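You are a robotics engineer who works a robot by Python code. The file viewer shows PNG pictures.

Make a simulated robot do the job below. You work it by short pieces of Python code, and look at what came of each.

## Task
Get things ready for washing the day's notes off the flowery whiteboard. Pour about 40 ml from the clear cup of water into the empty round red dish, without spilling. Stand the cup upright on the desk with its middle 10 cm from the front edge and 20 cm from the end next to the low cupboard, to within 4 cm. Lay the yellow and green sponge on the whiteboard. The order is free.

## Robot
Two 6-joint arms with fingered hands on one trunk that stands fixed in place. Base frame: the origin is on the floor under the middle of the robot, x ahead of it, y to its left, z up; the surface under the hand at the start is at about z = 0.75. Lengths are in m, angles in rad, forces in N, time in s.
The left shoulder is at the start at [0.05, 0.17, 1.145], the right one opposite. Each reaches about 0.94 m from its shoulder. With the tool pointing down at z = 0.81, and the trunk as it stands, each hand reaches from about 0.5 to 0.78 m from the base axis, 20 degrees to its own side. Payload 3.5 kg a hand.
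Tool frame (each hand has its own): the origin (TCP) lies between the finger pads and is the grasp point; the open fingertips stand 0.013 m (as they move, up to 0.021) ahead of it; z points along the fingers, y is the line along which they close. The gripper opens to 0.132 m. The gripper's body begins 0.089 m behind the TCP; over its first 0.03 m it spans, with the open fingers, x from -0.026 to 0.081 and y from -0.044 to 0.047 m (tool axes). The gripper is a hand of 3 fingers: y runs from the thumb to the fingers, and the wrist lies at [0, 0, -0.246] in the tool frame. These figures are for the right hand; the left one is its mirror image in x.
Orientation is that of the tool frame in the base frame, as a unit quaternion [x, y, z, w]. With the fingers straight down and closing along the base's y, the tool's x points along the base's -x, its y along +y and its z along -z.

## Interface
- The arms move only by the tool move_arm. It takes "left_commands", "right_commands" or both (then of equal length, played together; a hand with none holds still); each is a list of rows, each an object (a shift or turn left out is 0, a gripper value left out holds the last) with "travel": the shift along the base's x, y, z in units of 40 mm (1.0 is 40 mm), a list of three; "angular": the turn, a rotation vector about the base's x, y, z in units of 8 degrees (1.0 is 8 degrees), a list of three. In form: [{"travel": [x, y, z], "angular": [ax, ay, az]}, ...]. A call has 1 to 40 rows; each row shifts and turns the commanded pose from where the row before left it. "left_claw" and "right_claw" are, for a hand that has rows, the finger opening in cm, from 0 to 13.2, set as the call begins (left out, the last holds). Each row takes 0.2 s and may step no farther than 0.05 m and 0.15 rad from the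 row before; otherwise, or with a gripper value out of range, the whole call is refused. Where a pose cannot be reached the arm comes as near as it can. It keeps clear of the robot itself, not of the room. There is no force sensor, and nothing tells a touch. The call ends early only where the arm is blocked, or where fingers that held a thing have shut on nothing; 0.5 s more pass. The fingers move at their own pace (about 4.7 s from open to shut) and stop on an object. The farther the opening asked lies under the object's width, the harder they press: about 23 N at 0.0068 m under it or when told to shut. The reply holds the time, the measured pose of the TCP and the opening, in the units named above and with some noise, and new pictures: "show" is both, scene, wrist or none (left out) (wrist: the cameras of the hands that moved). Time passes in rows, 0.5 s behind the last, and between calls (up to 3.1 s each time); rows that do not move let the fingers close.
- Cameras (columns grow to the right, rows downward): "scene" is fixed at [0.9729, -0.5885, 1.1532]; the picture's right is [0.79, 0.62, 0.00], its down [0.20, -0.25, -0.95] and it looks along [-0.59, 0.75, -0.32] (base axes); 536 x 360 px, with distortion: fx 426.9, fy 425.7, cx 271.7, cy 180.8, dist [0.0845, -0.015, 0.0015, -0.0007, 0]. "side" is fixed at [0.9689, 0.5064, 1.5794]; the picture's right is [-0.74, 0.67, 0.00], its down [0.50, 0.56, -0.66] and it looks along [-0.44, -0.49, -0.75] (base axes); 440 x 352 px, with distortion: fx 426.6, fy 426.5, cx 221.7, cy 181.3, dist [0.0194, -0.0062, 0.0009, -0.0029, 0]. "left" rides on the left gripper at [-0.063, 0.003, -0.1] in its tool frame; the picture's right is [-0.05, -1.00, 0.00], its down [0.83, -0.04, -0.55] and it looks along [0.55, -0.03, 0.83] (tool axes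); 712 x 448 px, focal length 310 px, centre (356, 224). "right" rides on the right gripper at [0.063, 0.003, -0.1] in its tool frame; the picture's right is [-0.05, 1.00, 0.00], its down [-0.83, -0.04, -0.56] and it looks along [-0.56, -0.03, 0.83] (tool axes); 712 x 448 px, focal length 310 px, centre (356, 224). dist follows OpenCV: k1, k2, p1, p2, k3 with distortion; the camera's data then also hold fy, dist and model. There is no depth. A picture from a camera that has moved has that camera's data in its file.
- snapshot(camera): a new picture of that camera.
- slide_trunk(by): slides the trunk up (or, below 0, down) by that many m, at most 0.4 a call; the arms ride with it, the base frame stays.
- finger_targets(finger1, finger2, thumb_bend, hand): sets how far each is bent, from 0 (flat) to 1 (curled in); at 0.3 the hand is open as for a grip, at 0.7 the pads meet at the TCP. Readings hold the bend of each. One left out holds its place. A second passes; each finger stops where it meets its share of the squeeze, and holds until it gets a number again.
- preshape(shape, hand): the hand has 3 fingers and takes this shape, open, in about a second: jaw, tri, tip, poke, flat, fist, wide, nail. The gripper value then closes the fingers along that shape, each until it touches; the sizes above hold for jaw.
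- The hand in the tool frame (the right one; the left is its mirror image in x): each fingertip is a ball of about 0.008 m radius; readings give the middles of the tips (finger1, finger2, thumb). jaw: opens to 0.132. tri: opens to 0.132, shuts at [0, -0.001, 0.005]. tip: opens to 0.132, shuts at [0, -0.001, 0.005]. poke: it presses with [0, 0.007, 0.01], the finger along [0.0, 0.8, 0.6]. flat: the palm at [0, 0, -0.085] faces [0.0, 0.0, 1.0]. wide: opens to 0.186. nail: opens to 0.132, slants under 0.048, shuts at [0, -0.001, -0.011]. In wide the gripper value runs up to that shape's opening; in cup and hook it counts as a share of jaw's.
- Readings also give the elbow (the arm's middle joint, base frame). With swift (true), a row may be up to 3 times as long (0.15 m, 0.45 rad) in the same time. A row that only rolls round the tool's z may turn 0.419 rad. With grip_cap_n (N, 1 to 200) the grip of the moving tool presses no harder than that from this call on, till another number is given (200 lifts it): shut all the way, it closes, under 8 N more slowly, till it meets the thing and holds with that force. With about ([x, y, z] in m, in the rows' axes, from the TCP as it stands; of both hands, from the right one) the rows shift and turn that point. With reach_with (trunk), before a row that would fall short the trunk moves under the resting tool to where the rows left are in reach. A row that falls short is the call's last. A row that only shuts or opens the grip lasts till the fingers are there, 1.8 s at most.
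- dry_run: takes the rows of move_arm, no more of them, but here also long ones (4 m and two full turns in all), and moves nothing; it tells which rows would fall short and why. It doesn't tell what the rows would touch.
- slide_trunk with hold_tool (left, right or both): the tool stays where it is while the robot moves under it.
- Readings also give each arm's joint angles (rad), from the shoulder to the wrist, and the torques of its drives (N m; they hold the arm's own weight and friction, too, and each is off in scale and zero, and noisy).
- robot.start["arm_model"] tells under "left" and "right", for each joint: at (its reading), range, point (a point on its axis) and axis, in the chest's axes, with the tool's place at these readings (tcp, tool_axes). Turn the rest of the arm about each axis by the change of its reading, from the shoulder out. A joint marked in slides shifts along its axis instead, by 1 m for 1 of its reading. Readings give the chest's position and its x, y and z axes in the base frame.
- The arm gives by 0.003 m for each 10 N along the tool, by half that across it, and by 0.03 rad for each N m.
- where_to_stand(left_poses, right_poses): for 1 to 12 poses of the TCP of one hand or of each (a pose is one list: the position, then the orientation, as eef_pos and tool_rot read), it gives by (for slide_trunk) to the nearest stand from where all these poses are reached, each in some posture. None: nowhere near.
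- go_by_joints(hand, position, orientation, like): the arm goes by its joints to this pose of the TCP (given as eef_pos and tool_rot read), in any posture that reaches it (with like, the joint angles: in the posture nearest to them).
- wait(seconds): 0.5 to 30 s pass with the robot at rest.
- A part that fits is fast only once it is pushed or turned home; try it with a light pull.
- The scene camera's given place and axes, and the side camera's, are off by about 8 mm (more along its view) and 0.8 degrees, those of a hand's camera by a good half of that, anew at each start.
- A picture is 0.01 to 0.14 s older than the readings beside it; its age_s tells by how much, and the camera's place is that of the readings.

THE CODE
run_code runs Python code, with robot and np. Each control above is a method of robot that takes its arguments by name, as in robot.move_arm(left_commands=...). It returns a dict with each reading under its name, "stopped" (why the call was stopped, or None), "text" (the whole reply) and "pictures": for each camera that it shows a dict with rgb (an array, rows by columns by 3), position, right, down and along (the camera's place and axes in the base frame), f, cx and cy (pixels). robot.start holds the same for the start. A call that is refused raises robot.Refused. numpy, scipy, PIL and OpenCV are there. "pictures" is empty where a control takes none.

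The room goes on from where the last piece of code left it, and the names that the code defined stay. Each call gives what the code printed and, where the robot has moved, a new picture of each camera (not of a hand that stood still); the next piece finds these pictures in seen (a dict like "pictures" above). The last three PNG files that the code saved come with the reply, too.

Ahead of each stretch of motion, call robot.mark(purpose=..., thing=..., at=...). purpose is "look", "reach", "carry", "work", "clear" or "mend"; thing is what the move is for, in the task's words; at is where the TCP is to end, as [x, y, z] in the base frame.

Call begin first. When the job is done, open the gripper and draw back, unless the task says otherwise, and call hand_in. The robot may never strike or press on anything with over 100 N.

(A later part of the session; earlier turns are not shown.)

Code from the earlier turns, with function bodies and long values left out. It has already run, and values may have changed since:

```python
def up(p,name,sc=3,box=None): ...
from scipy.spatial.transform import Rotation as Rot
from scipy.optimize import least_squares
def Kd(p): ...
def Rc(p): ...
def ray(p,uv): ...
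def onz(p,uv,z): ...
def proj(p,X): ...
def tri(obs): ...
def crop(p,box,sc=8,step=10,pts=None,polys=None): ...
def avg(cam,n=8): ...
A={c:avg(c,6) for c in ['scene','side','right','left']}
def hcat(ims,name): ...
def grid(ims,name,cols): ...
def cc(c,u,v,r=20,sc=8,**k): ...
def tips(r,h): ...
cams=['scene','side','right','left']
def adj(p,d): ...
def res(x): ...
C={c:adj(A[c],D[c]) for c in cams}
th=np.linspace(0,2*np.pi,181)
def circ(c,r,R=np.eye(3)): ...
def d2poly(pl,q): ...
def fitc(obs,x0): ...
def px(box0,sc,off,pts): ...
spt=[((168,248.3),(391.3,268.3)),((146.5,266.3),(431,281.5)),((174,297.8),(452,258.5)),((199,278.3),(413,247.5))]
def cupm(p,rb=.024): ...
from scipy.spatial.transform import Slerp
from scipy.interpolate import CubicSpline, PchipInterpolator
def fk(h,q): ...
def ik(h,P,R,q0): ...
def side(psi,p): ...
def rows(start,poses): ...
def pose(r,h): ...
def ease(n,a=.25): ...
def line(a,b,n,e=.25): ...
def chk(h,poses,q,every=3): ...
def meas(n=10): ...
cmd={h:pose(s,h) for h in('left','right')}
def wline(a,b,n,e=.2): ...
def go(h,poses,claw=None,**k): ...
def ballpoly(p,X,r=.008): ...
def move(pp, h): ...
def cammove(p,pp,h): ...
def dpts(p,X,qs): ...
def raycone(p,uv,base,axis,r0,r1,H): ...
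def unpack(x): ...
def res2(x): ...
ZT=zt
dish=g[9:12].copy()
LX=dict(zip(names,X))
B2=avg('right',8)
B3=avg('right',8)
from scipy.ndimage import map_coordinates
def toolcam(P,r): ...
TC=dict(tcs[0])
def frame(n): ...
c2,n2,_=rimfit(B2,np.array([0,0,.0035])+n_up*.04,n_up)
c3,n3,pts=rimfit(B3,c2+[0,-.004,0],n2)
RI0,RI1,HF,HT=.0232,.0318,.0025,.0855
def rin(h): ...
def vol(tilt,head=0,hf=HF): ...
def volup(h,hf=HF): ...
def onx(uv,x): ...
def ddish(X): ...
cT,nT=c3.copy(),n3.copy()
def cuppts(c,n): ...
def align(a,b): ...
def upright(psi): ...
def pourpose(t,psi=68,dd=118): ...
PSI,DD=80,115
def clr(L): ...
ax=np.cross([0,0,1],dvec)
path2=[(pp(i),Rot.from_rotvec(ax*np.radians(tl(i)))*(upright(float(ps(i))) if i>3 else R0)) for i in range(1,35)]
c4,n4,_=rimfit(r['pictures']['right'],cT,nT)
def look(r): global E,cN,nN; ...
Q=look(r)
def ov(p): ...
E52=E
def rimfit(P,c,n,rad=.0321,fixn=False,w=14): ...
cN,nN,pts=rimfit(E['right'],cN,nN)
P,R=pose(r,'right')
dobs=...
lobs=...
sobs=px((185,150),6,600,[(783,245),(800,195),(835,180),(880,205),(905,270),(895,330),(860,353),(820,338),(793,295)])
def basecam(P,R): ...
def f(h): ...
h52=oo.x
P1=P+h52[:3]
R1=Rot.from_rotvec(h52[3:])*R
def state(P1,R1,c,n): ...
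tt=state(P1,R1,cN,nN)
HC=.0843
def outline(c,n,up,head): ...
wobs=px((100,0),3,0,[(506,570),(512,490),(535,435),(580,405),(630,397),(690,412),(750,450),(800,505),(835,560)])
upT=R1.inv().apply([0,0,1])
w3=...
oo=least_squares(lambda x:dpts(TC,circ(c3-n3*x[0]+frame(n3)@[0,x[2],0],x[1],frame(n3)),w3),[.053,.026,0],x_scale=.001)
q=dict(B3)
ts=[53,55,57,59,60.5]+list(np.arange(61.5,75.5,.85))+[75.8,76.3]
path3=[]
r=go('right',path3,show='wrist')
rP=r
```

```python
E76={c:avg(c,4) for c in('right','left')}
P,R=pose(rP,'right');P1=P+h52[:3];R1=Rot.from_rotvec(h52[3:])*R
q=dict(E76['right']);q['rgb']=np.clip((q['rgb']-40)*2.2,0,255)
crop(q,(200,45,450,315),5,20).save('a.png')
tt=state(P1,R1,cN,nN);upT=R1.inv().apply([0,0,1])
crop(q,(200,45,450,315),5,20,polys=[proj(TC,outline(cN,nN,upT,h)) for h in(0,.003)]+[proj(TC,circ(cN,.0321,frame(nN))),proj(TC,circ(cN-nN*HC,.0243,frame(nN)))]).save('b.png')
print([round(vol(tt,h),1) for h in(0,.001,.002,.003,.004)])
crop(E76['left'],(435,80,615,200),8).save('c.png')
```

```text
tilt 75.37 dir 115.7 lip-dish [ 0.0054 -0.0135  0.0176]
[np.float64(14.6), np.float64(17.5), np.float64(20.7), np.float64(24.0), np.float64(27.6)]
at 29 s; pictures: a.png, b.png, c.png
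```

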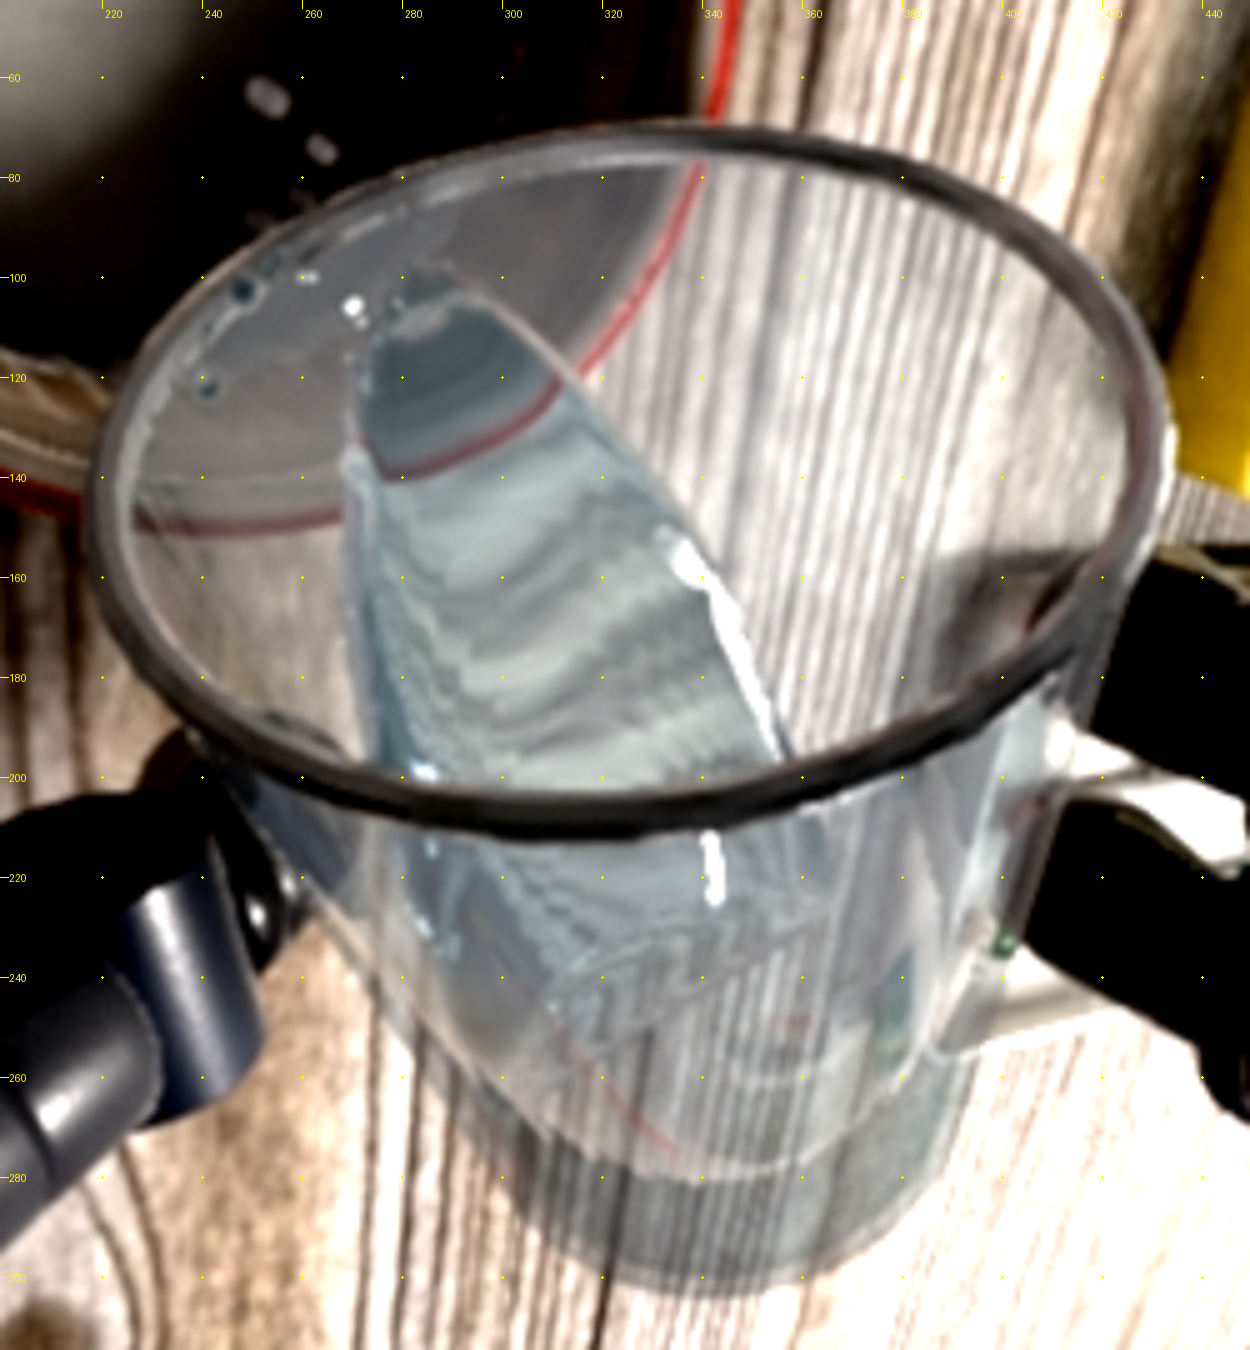

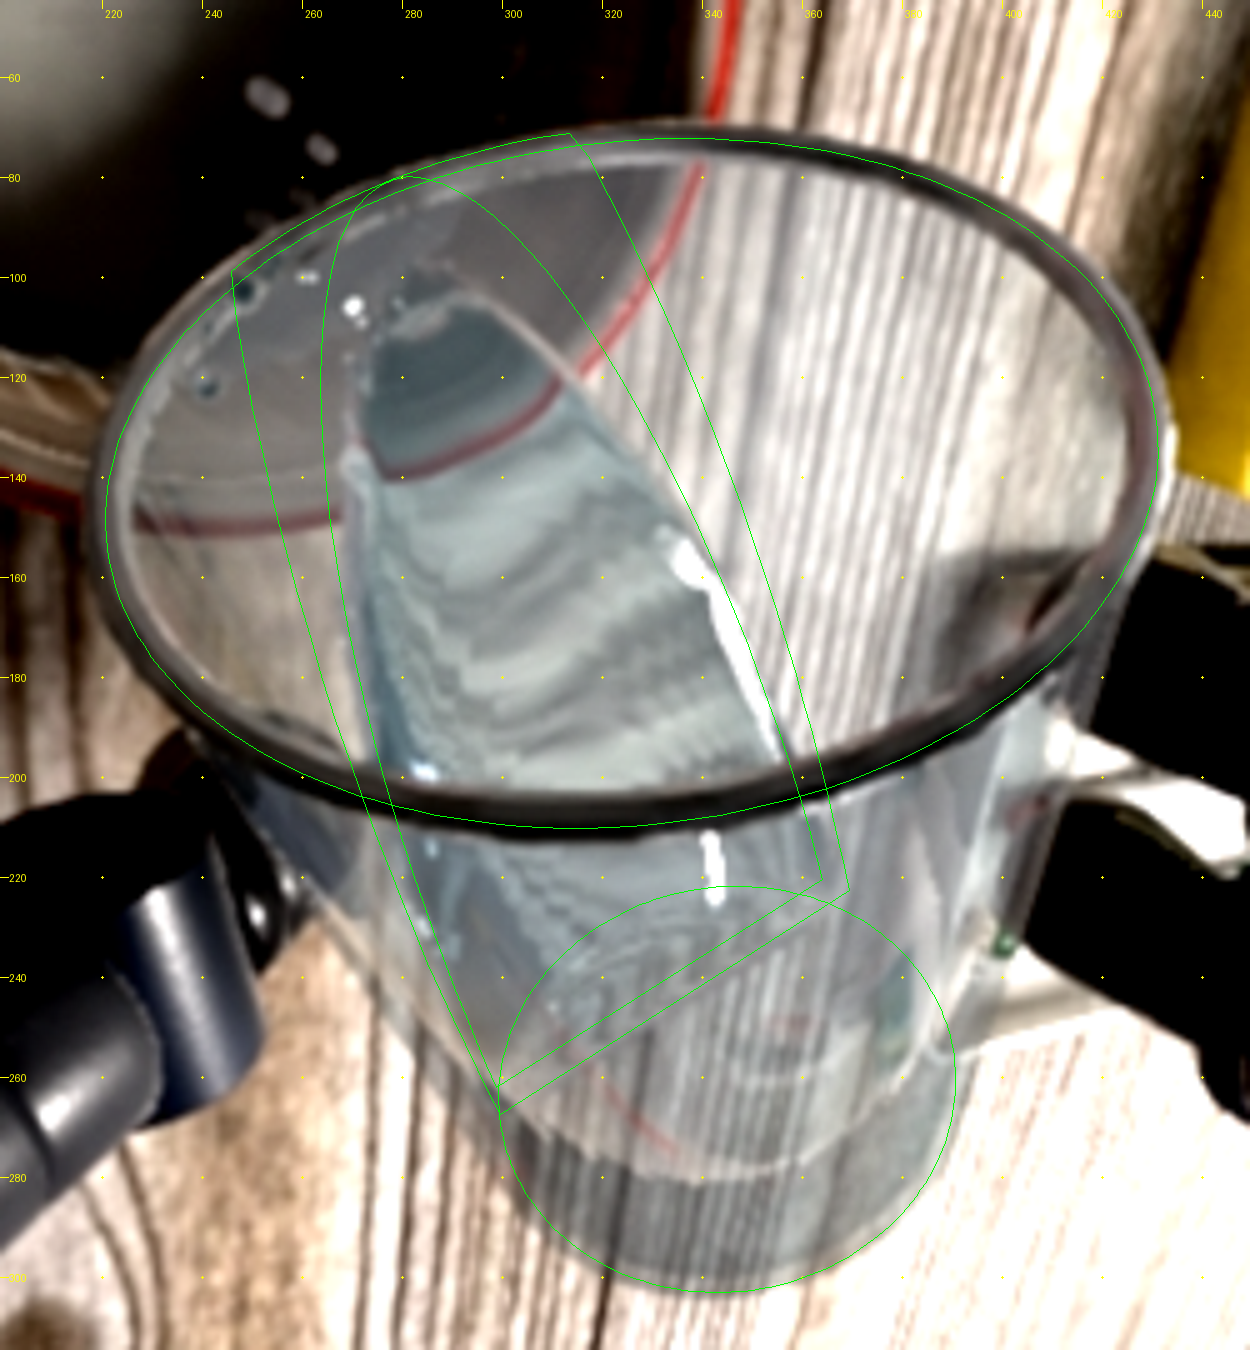

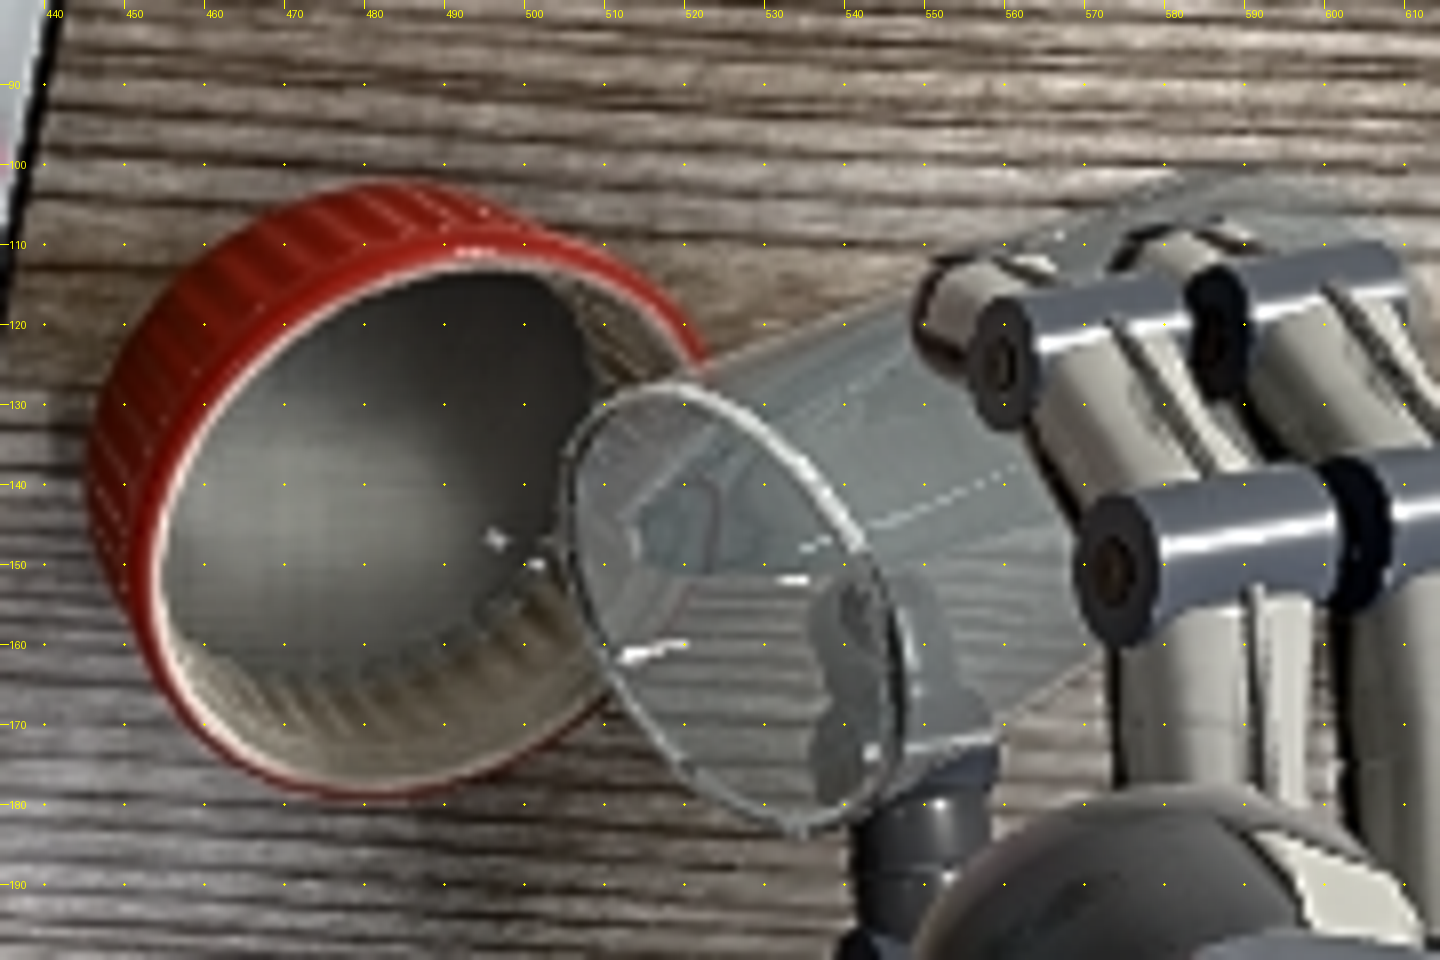

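```python
E77={c:avg(c,6) for c in('right','left','side')}
def enh(p,a,b):
    q=dict(p);q['rgb']=np.clip((p['rgb']-a)*b,0,255);return q
grid([crop(enh(E52['right'],20,2),(80,0,360,170),5,20),crop(enh(E77['right'],10,2.5),(80,0,360,170),5,20)],'a.png',1)
hcat([crop(enh(A['left'],40,1.7),(445,100,530,185),10),crop(enh(E77['left'],25,2.2),(445,100,530,185),10)],'b.png')
hcat([crop(enh(A['side'],40,1.7),(215,195,270,245),14),crop(enh(E77['side'],25,2.2),(215,195,270,245),14)],'c.png')
```

```text
at 29 s; pictures: a.png, b.png, c.png
```

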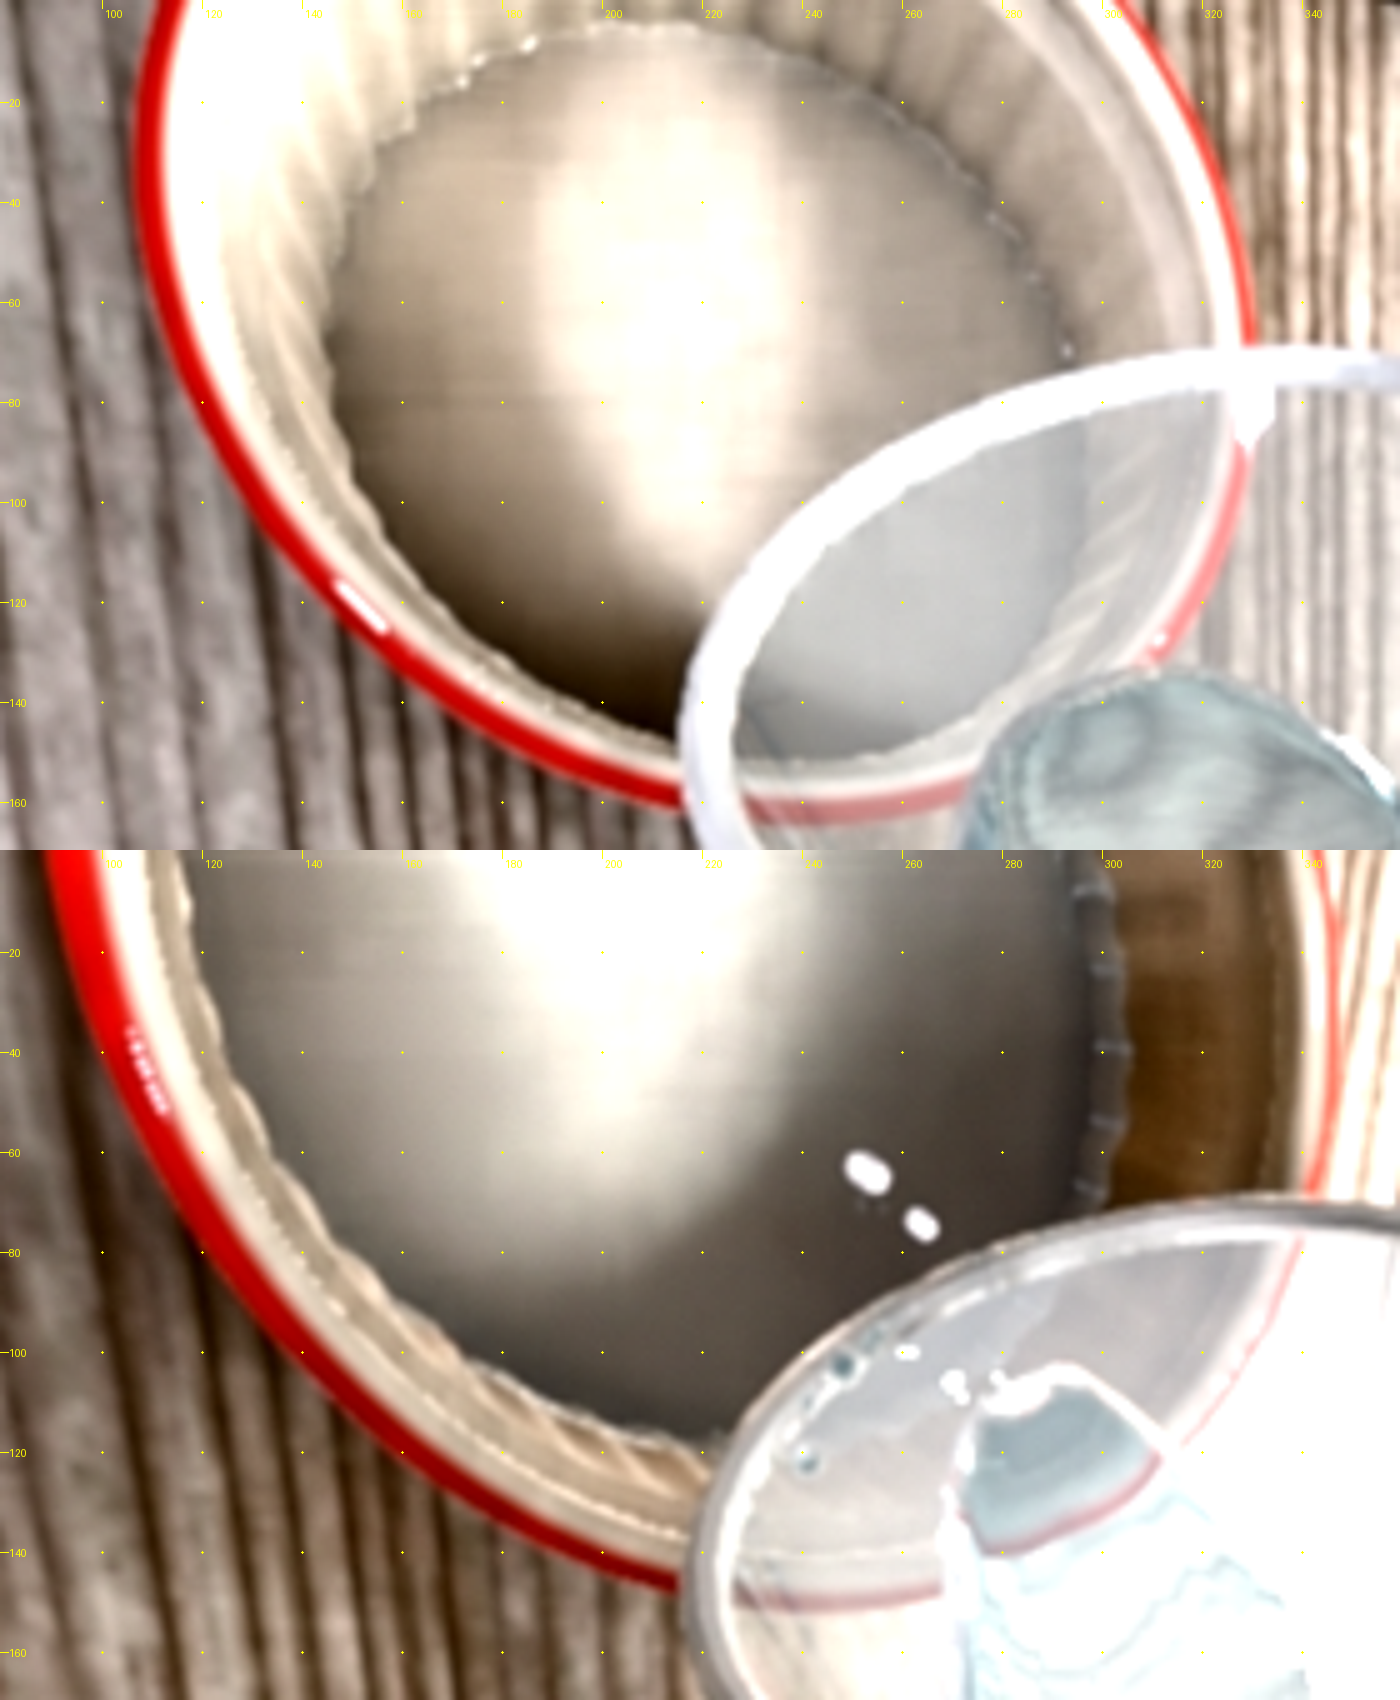

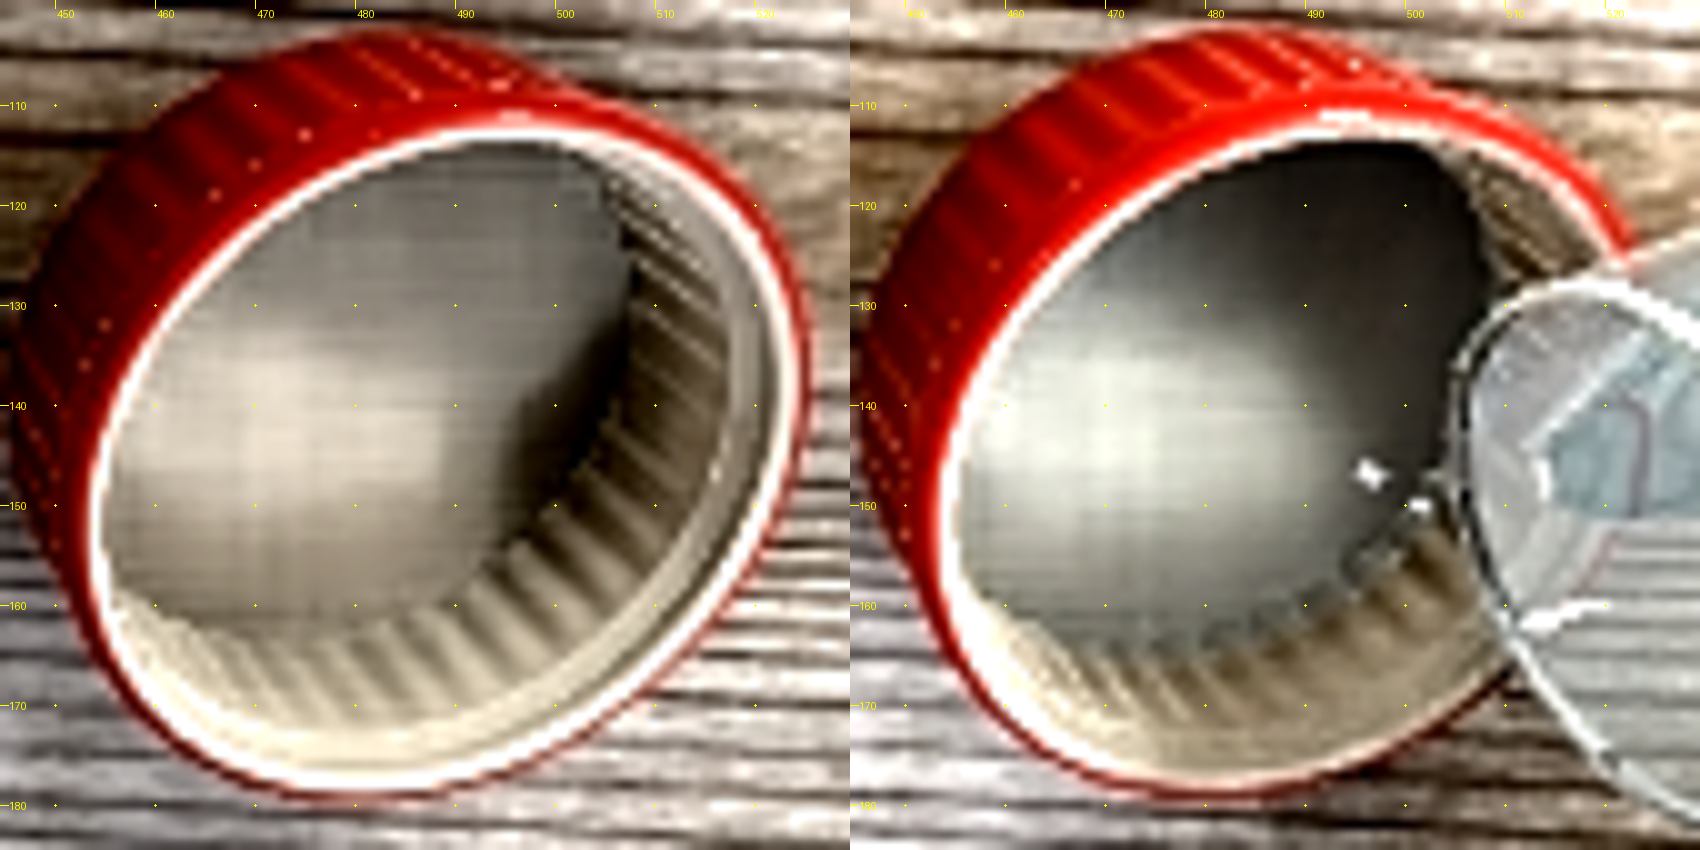

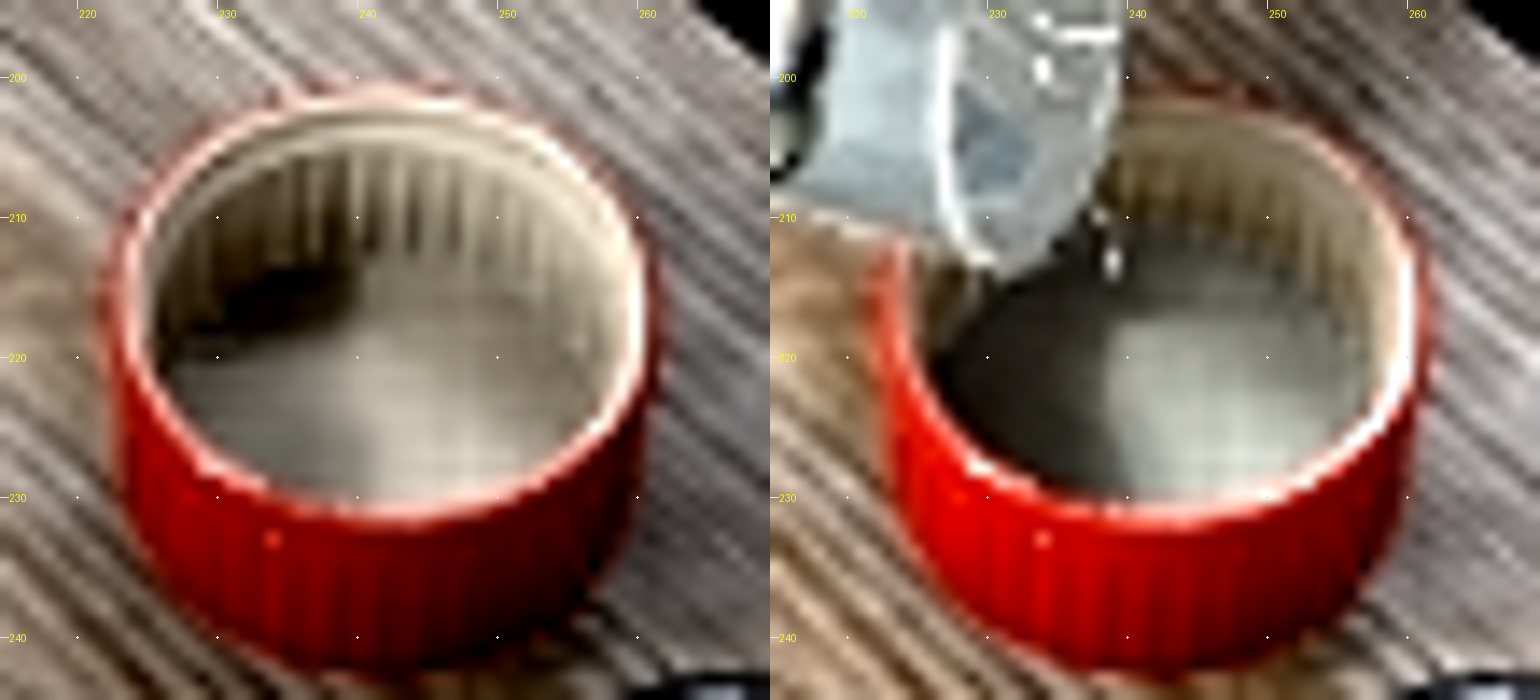

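```python
goal=np.array([LX['corner'][0]+.10,LX['corner'][1]+.20,ZT]);print(goal)
Rp=side(65,20);Rp=align(Rp.apply(nN),np.array([0,0,1.]))*Rp
Pp=goal-Rp.apply(cN-nN*HC)-np.array([.003,-.002,0]);print(Pp)
back=[pourpose(t,PSI,DD) for t in(75,72,68,63,57.5,51.5,45,38,31)]
a=back[-1]
n=17
pp=CubicSpline([0,5,11,n],[a[0],[.588,-.018,.840],[.549,-.112,.834],Pp+[0,0,.012]],bc_type=((1,a[0]-back[-2][0]),(1,np.array([0,0,-.002]))))
tl=PchipInterpolator([-1,0,2,6,n],[38,31,17,0,0]);SL=Slerp([0,1],Rot.concatenate([upright(PSI),Rp]));u=PchipInterpolator([0,3,15,n],[0,0,1,1])
path4=back+[(pp(i),Rot.from_rotvec(ax*np.radians(tl(i)))*SL(float(np.clip(u(i),0,1)))) for i in range(1,n+1)]
print(clr(path4));chk('right',path4,rP['right_joint angles'],4)
d=robot.dry_run(right_commands=rows(cmd['right'],path4))['text'];print(d)
if d.startswith('every row'):
    robot.mark(purpose='carry',thing='clear cup of water',at=[float(v) for v in Pp])
    r=go('right',path4);rH=r
    Q=look(r);P,R=pose(r,'right')
    ov=lambda p:[proj(p,P+R.apply(circ(cN,.0321,frame(nN)))),proj(p,P+R.apply(circ(cN-nN*HC,.0243,frame(nN))))]
    hcat([cc(Q[c],*proj(Q[c],P)[0],45,8,polys=ov(Q[c])) for c in('scene','side')],'a.png')
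    crop(E['right'],(0,0,712,448),2,20,pts=proj(basecam(P,R),[LX['knot'],LX['brush']]),polys=[proj(TC,circ(cN,.0321,frame(nN)))]).save('b.png')
    print(R.apply(nN))
```

```text
[ 0.541  -0.1503  0.7497]
[ 0.5424 -0.152   0.7956]
[(14, 10, 49), (14, 9, 46), (13, 9, 42), (13, 8, 38), (13, 9, 35), (14, 10, 32), (17, 13, 30), (21, 18, 30), (27, 23, 31), (33, 28, 33), (39, 33, 35), (46, 37, 38), (54, 43, 41), (64, 50, 44), (76, 61, 45), (89, 75, 45), (104, 91, 45), (119, 107, 44), (134, 123, 41), (147, 137, 38), (158, 149, 34), (167, 158, 29), (173, 165, 24), (178, 170, 19), (181, 173, 15), (181, 173, 12)]
0 [0.578 0.045 0.839] w [0.444 0.018 1.043] [-0.44  1.34 -0.    0.03 -0.19 -0.78  0.29]
4 [0.581 0.039 0.834] w [ 0.474 -0.046  1.038] [-0.28  1.34  0.    0.03  0.29 -0.8  -0.03]
8 [0.59  0.021 0.835] w [ 0.52  -0.144  1.004] [-0.05  1.28 -0.    0.07  0.85 -1.04 -0.33]
12 [ 0.591 -0.007  0.839] w [ 0.546 -0.226  0.941] [ 0.11  1.19 -0.    0.12  1.2  -1.34 -0.39]
16 [ 0.569 -0.064  0.84 ] w [ 0.506 -0.286  0.925] [ 0.25  1.14 -0.    0.1   1.26 -1.4  -0.41]
20 [ 0.545 -0.124  0.83 ] w [ 0.457 -0.337  0.917] [ 0.39  1.09 -0.    0.08  1.25 -1.4  -0.45]
24 [ 0.542 -0.151  0.81 ] w [ 0.445 -0.359  0.899] [ 0.45  1.06 -0.    0.08  1.24 -1.4  -0.49]
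25 [ 0.542 -0.152  0.808] w [ 0.445 -0.36   0.896] [ 0.45  1.06  0.    0.08  1.24 -1.4  -0.49]
every row is in reach
right fingertips at the last pose, as now bent (base frame): [[0.574, -0.157, 0.818], [0.57, -0.165, 0.795], [0.508, -0.132, 0.807]]
t 34.9 stopped None pos [ 0.541  -0.153   0.8078] err [-0.0014 -0.001   0.0002] rot err deg [0.02 0.19 0.16] w 0.0535 tips [[0.0122, 0.0329, 0.0047], [-0.0121, 0.031, 0.0052], [0.0003, -0.0393, 0.0039]] q [0.452, 1.056, 0.0, 0.082, 1.239, -1.407, -0.492] chest [0.0004, 0.0008, 1.1435]
rim [ 0.0368 -0.0057 -0.0112] [ 0.9391 -0.0022 -0.3436] 84 0.25
[0.0054 0.016  0.9999]
at 35 s; pictures: scene, right, side, a.png, b.png
```

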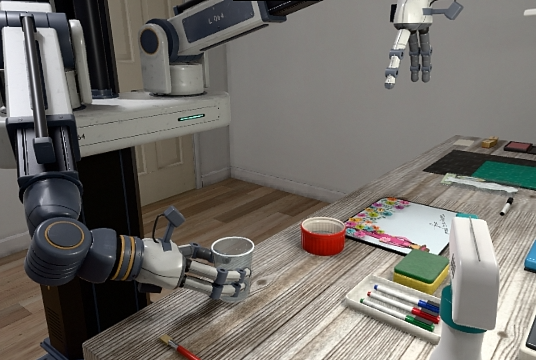

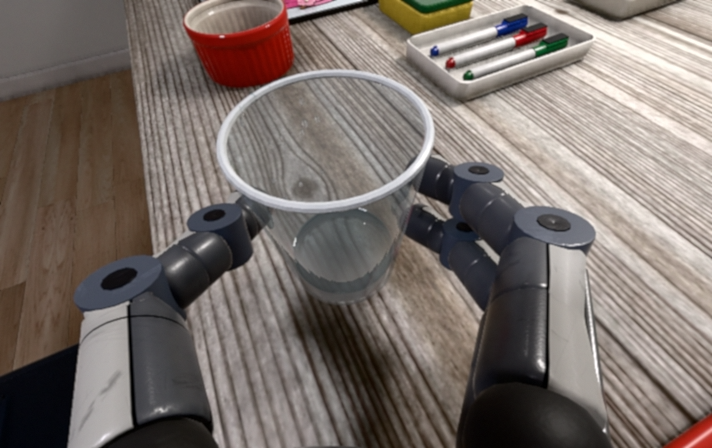

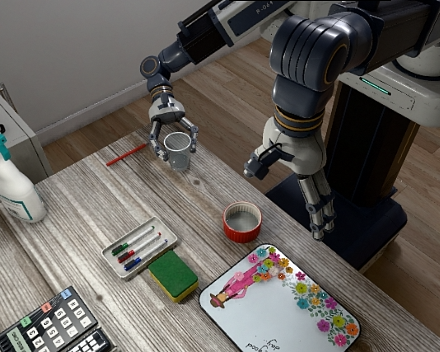

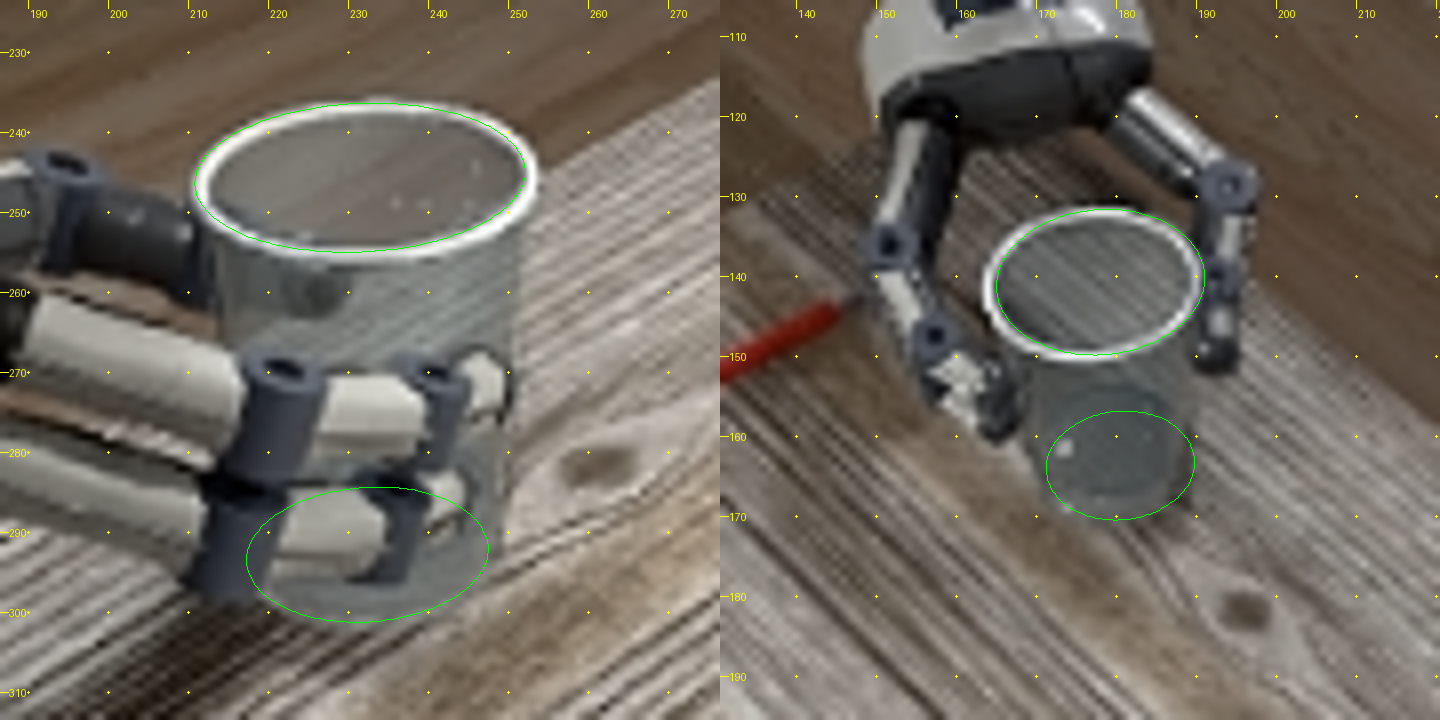

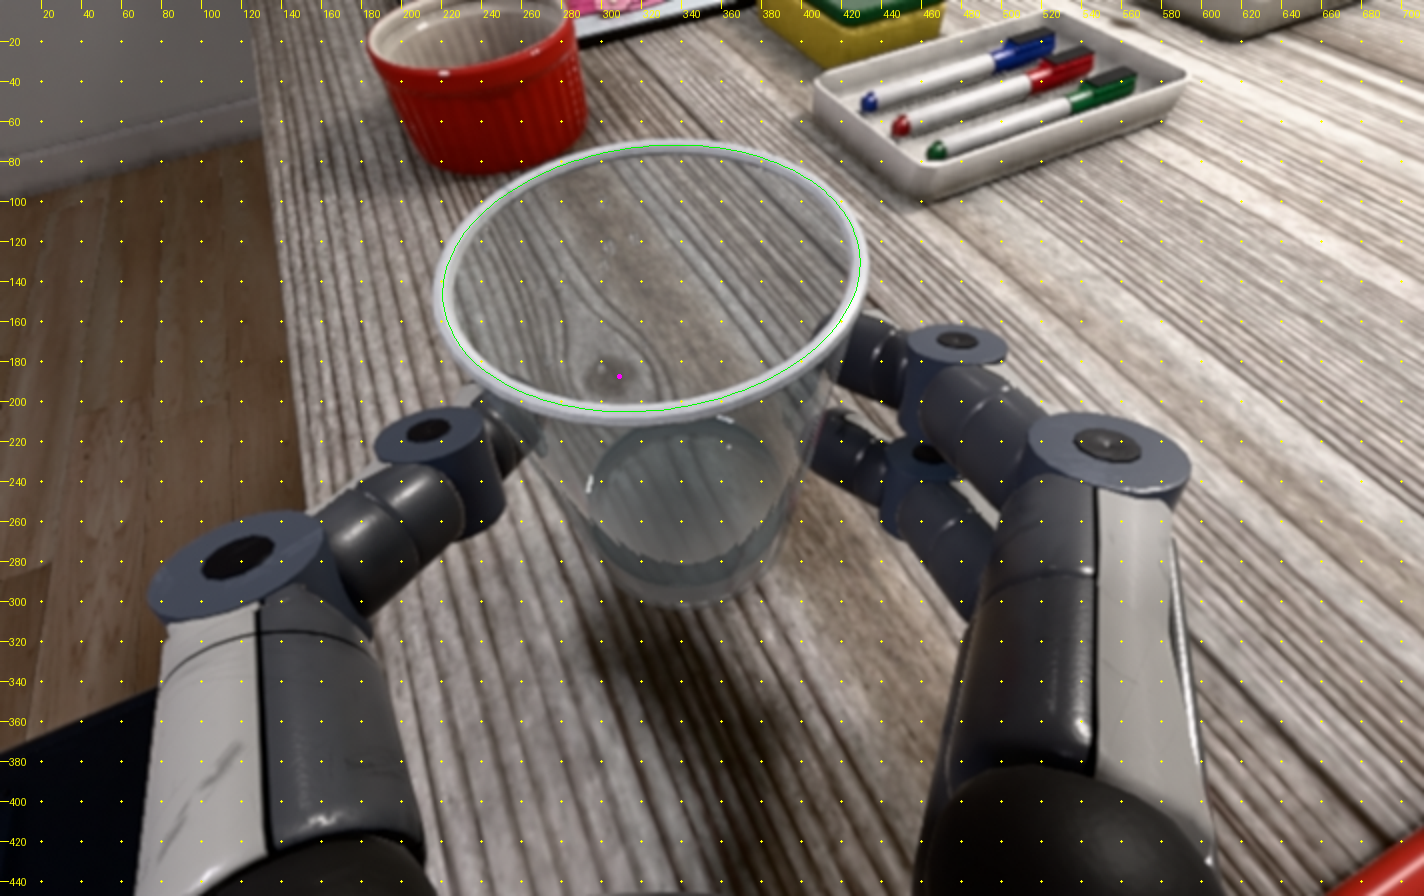

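```python
w5=px((0,0),2,0,[(588,500),(600,463),(635,432),(690,418),(745,430),(778,462)])
oo=least_squares(lambda x:dpts(TC,circ(cN-nN*(HC-x[0]),rin(x[0]),frame(nN)),w5),[.01],x_scale=.001);print('now',oo.x,oo.fun.round(1),volup(oo.x[0]))
cb,nb,_=rimfit(B3,c3,n3)
w3b=px((200,55),5,0,[(712,634),(620,648),(530,690),(830,655),(410,850)])
o3=least_squares(lambda x:dpts(TC,circ(cb-nb*(HC-x[0]),rin(x[0]),frame(nb)),w3b),[.03],x_scale=.001);print('before',o3.x,o3.fun.round(1),volup(o3.x[0]))
u0=[int(v)-45 for v in proj(Q['scene'],P)[0]];u1=[int(v)-45 for v in proj(Q['side'],P)[0]]
x,e=fitc([(C['scene'],px(u0,8,0,[(200,185),(230,142),(300,114),(385,106),(470,120),(520,148),(532,180),(500,220),(430,246),(345,254),(260,242),(212,212)])),(C['side'],px(u1,8,720,[(989,288),(1010,240),(1060,215),(1110,211),(1170,232),(1198,280),(1175,328),(1125,353),(1075,356),(1015,333)]))],[.54,-.15,.846,.032]);print(x,e,'model',P+R.apply(cN))
```

```text
now [0.0133] [ 0.5  0.8 -0.1 -0.8 -0.2  0.2] 19.450419265800374
rim [ 0.037  -0.0056 -0.011 ] [ 0.9383 -0.0059 -0.3457] 74 0.15
before [0.0315] [-0.1  0.1  0.1 -1.   1.2] 56.65198799016557
[ 0.5393 -0.1487  0.8466  0.0321] 0.20511367237616576 model [ 0.5371 -0.1481  0.8462]
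at 35 s; pictures: none, as the robot has not moved
```

```python
Rc_=align(R.apply(nN),np.array([0,0,1.]))*cmd['right'][1]
Pd=cmd['right'][0]+[.001,0,-.0128]
robot.mark(purpose='carry',thing='clear cup of water',at=[float(v) for v in Pd])
r=go('right',line(cmd['right'],(Pd,Rc_),5,.4),show='wrist')
c6,n6,_=rimfit(r['pictures']['right'],cN,nN);P,R=pose(r,'right');print(P+R.apply(c6),R.apply(n6))
zt_=Rc_.apply([0,0,1]);Pe=Pd-zt_*.09+[0,0,.07]
pp=CubicSpline([0,.55,1],[Pd,Pd-zt_*.065+[0,0,.018],Pe])
path5=[(pp(t),Rc_) for t in ease(9,.3)]
d=robot.dry_run(right_commands=rows(cmd['right'],path5))['text'];print(d)
if (P+R.apply(c6))[2]<.8365 and R.apply(n6)[2]>.999 and d.startswith('every'):
    robot.mark(purpose='clear',thing='clear cup of water',at=[float(v) for v in Pe])
    r=go('right',[cmd['right']],claw=10)
    if r['right_width']>.085: r=go('right',path5)
```

```text
t 36.3 stopped None pos [ 0.5422 -0.1517  0.7979] err [-0.0012  0.0003  0.0031] rot err deg [-0.08  0.16  0.25] w 0.0535 tips [[0.0122, 0.0329, 0.0047], [-0.0121, 0.031, 0.0052], [0.0003, -0.0393, 0.0039]] q [0.454, 1.031, 0.0, 0.091, 1.257, -1.41, -0.517] chest [0.0002, 0.0009, 1.1436]
rim [ 0.037  -0.0058 -0.0109] [ 0.9407 -0.0042 -0.3392] 83 0.19
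[ 0.538  -0.147   0.8364] [-0.0005  0.0068  1.    ]
every row is in reach
right fingertips at the last pose, as now bent (base frame): [[0.539, -0.234, 0.906], [0.535, -0.241, 0.883], [0.473, -0.209, 0.895]]
t 37.9 stopped None pos [ 0.5418 -0.1522  0.7944] err [-0.0016 -0.0002 -0.0004] rot err deg [-0.13  0.2   0.06] w 0.0998 tips [[0.0117, 0.058, 0.005], [-0.0122, 0.0582, 0.0046], [-0.0004, -0.0585, 0.0039]] q [0.452, 1.031, 0.0, 0.091, 1.257, -1.408, -0.517] chest [0.0003, 0.0008, 1.1436]
t 40.2 stopped None pos [ 0.5058 -0.2298  0.8957] err [-0.0018 -0.0011  0.0001] rot err deg [-0.13  0.2   0.06] w 0.1005 tips [[0.0117, 0.058, 0.005], [-0.0122, 0.0582, 0.0046], [-0.0004, -0.0585, 0.0039]] q [0.644, 1.223, 0.0, 0.056, 1.168, -1.639, -0.396] chest [0.0003, 0.0007, 1.1435]
at 40 s; pictures: scene, right, side
```

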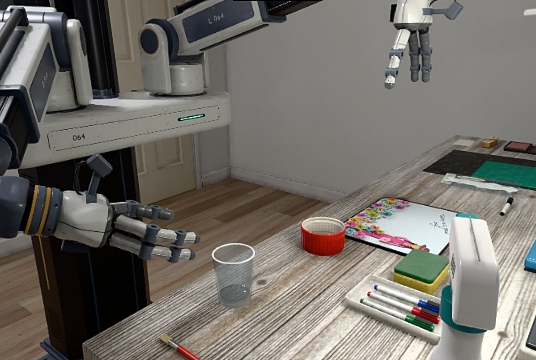

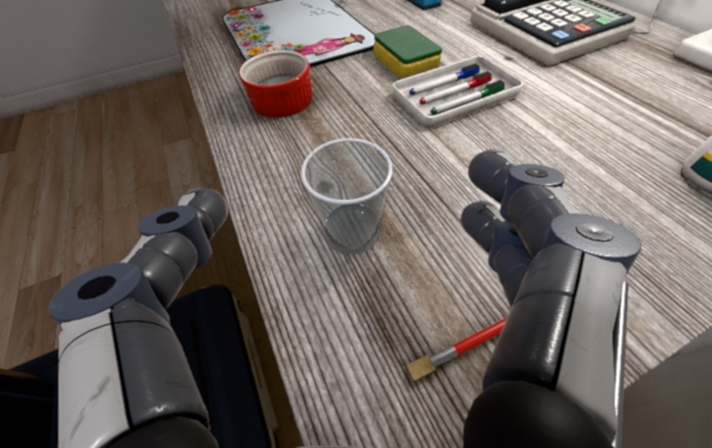

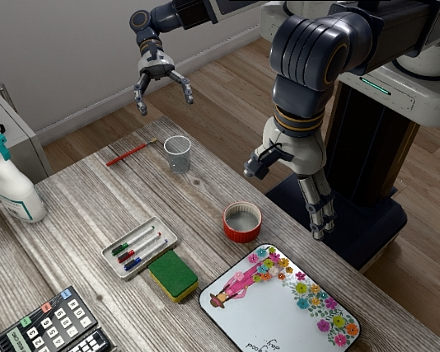

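```python
rR=r
F={c:avg(c,6) for c in cams};Q={c:dict(C[c],rgb=F[c]['rgb']) for c in('scene','side','left')}
hcat([crop(Q['scene'],(205,235,265,315),10),crop(enh(F['right'],40,1.8),(295,130,400,260),7)],'a.png')
crop(Q['left'],(435,60,712,220),5,20).save('b.png')
SP=np.array([tri([(C['side'],a),(C['scene'],b)])[0] for a,b in spt]);print(SP,SP.mean(0))
S2_=np.array([onz(C['side'],a,.780) for a,b in spt]);print(S2_,S2_.mean(0))
sp=(SP.mean(0)+S2_.mean(0))/2
Rs=Rot.from_euler('y',-7,degrees=True)*Rot.from_euler('z',-90,degrees=True)*Rot.from_quat([0,1,0,0]);print(Rs.as_matrix())
Gs=np.array([sp[0],sp[1],ZT+.0175])-Rs.apply([0,0,.0045]);PREs=Gs-Rs.apply([0,0,.06])
path6=wline(cmd['left'],(PREs,Rs),17,.25)
chk('left',path6+[(Gs,Rs)],rR['left_joint angles'],3)
print(robot.dry_run(left_commands=rows(cmd['left'],path6+line((PREs,Rs),(Gs,Rs),3)))['text'])
```

```text
[[0.7214 0.0475 0.7813]
 [0.7834 0.0524 0.7793]
 [0.7851 0.1488 0.7806]
 [0.7184 0.148  0.7796]] [0.7521 0.0992 0.7802]
[[0.7231 0.0475 0.78  ]
 [0.7834 0.0528 0.78  ]
 [0.7835 0.1482 0.78  ]
 [0.7189 0.1483 0.78  ]] [0.7522 0.0992 0.78  ]
[[-0.      0.9925  0.1219]
 [ 1.      0.      0.    ]
 [-0.      0.1219 -0.9925]]
0 [0.63  0.26  1.072] w [0.63  0.259 1.318] [ 0.15  1.86  0.    0.19 -0.   -1.86  1.4 ]
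3 [0.646 0.24  1.039] w [0.642 0.237 1.285] [ 0.11  1.8   0.    0.19 -0.01 -1.78  1.23]
6 [0.673 0.205 0.981] w [0.662 0.199 1.227] [ 0.05  1.71  0.    0.2  -0.02 -1.66  0.92]
9 [0.701 0.167 0.924] w [0.682 0.161 1.169] [-0.02  1.61  0.    0.21 -0.03 -1.53  0.62]
12 [0.728 0.126 0.867] w [0.702 0.123 1.112] [-0.07  1.52  0.    0.23 -0.02 -1.42  0.31]
15 [0.743 0.101 0.833] w [0.714 0.101 1.078] [-0.11  1.47  0.    0.25 -0.01 -1.35  0.12]
17 [0.752 0.099 0.772] w [0.722 0.099 1.016] [-0.11  1.38  0.    0.27 -0.01 -1.26  0.11]
every row is in reach
left fingertips at the last pose, as now bent (base frame): [[0.824, 0.087, 0.778], [0.824, 0.111, 0.778], [0.676, 0.099, 0.761]]
at 40 s; pictures: scene, side, a.png, b.png
```

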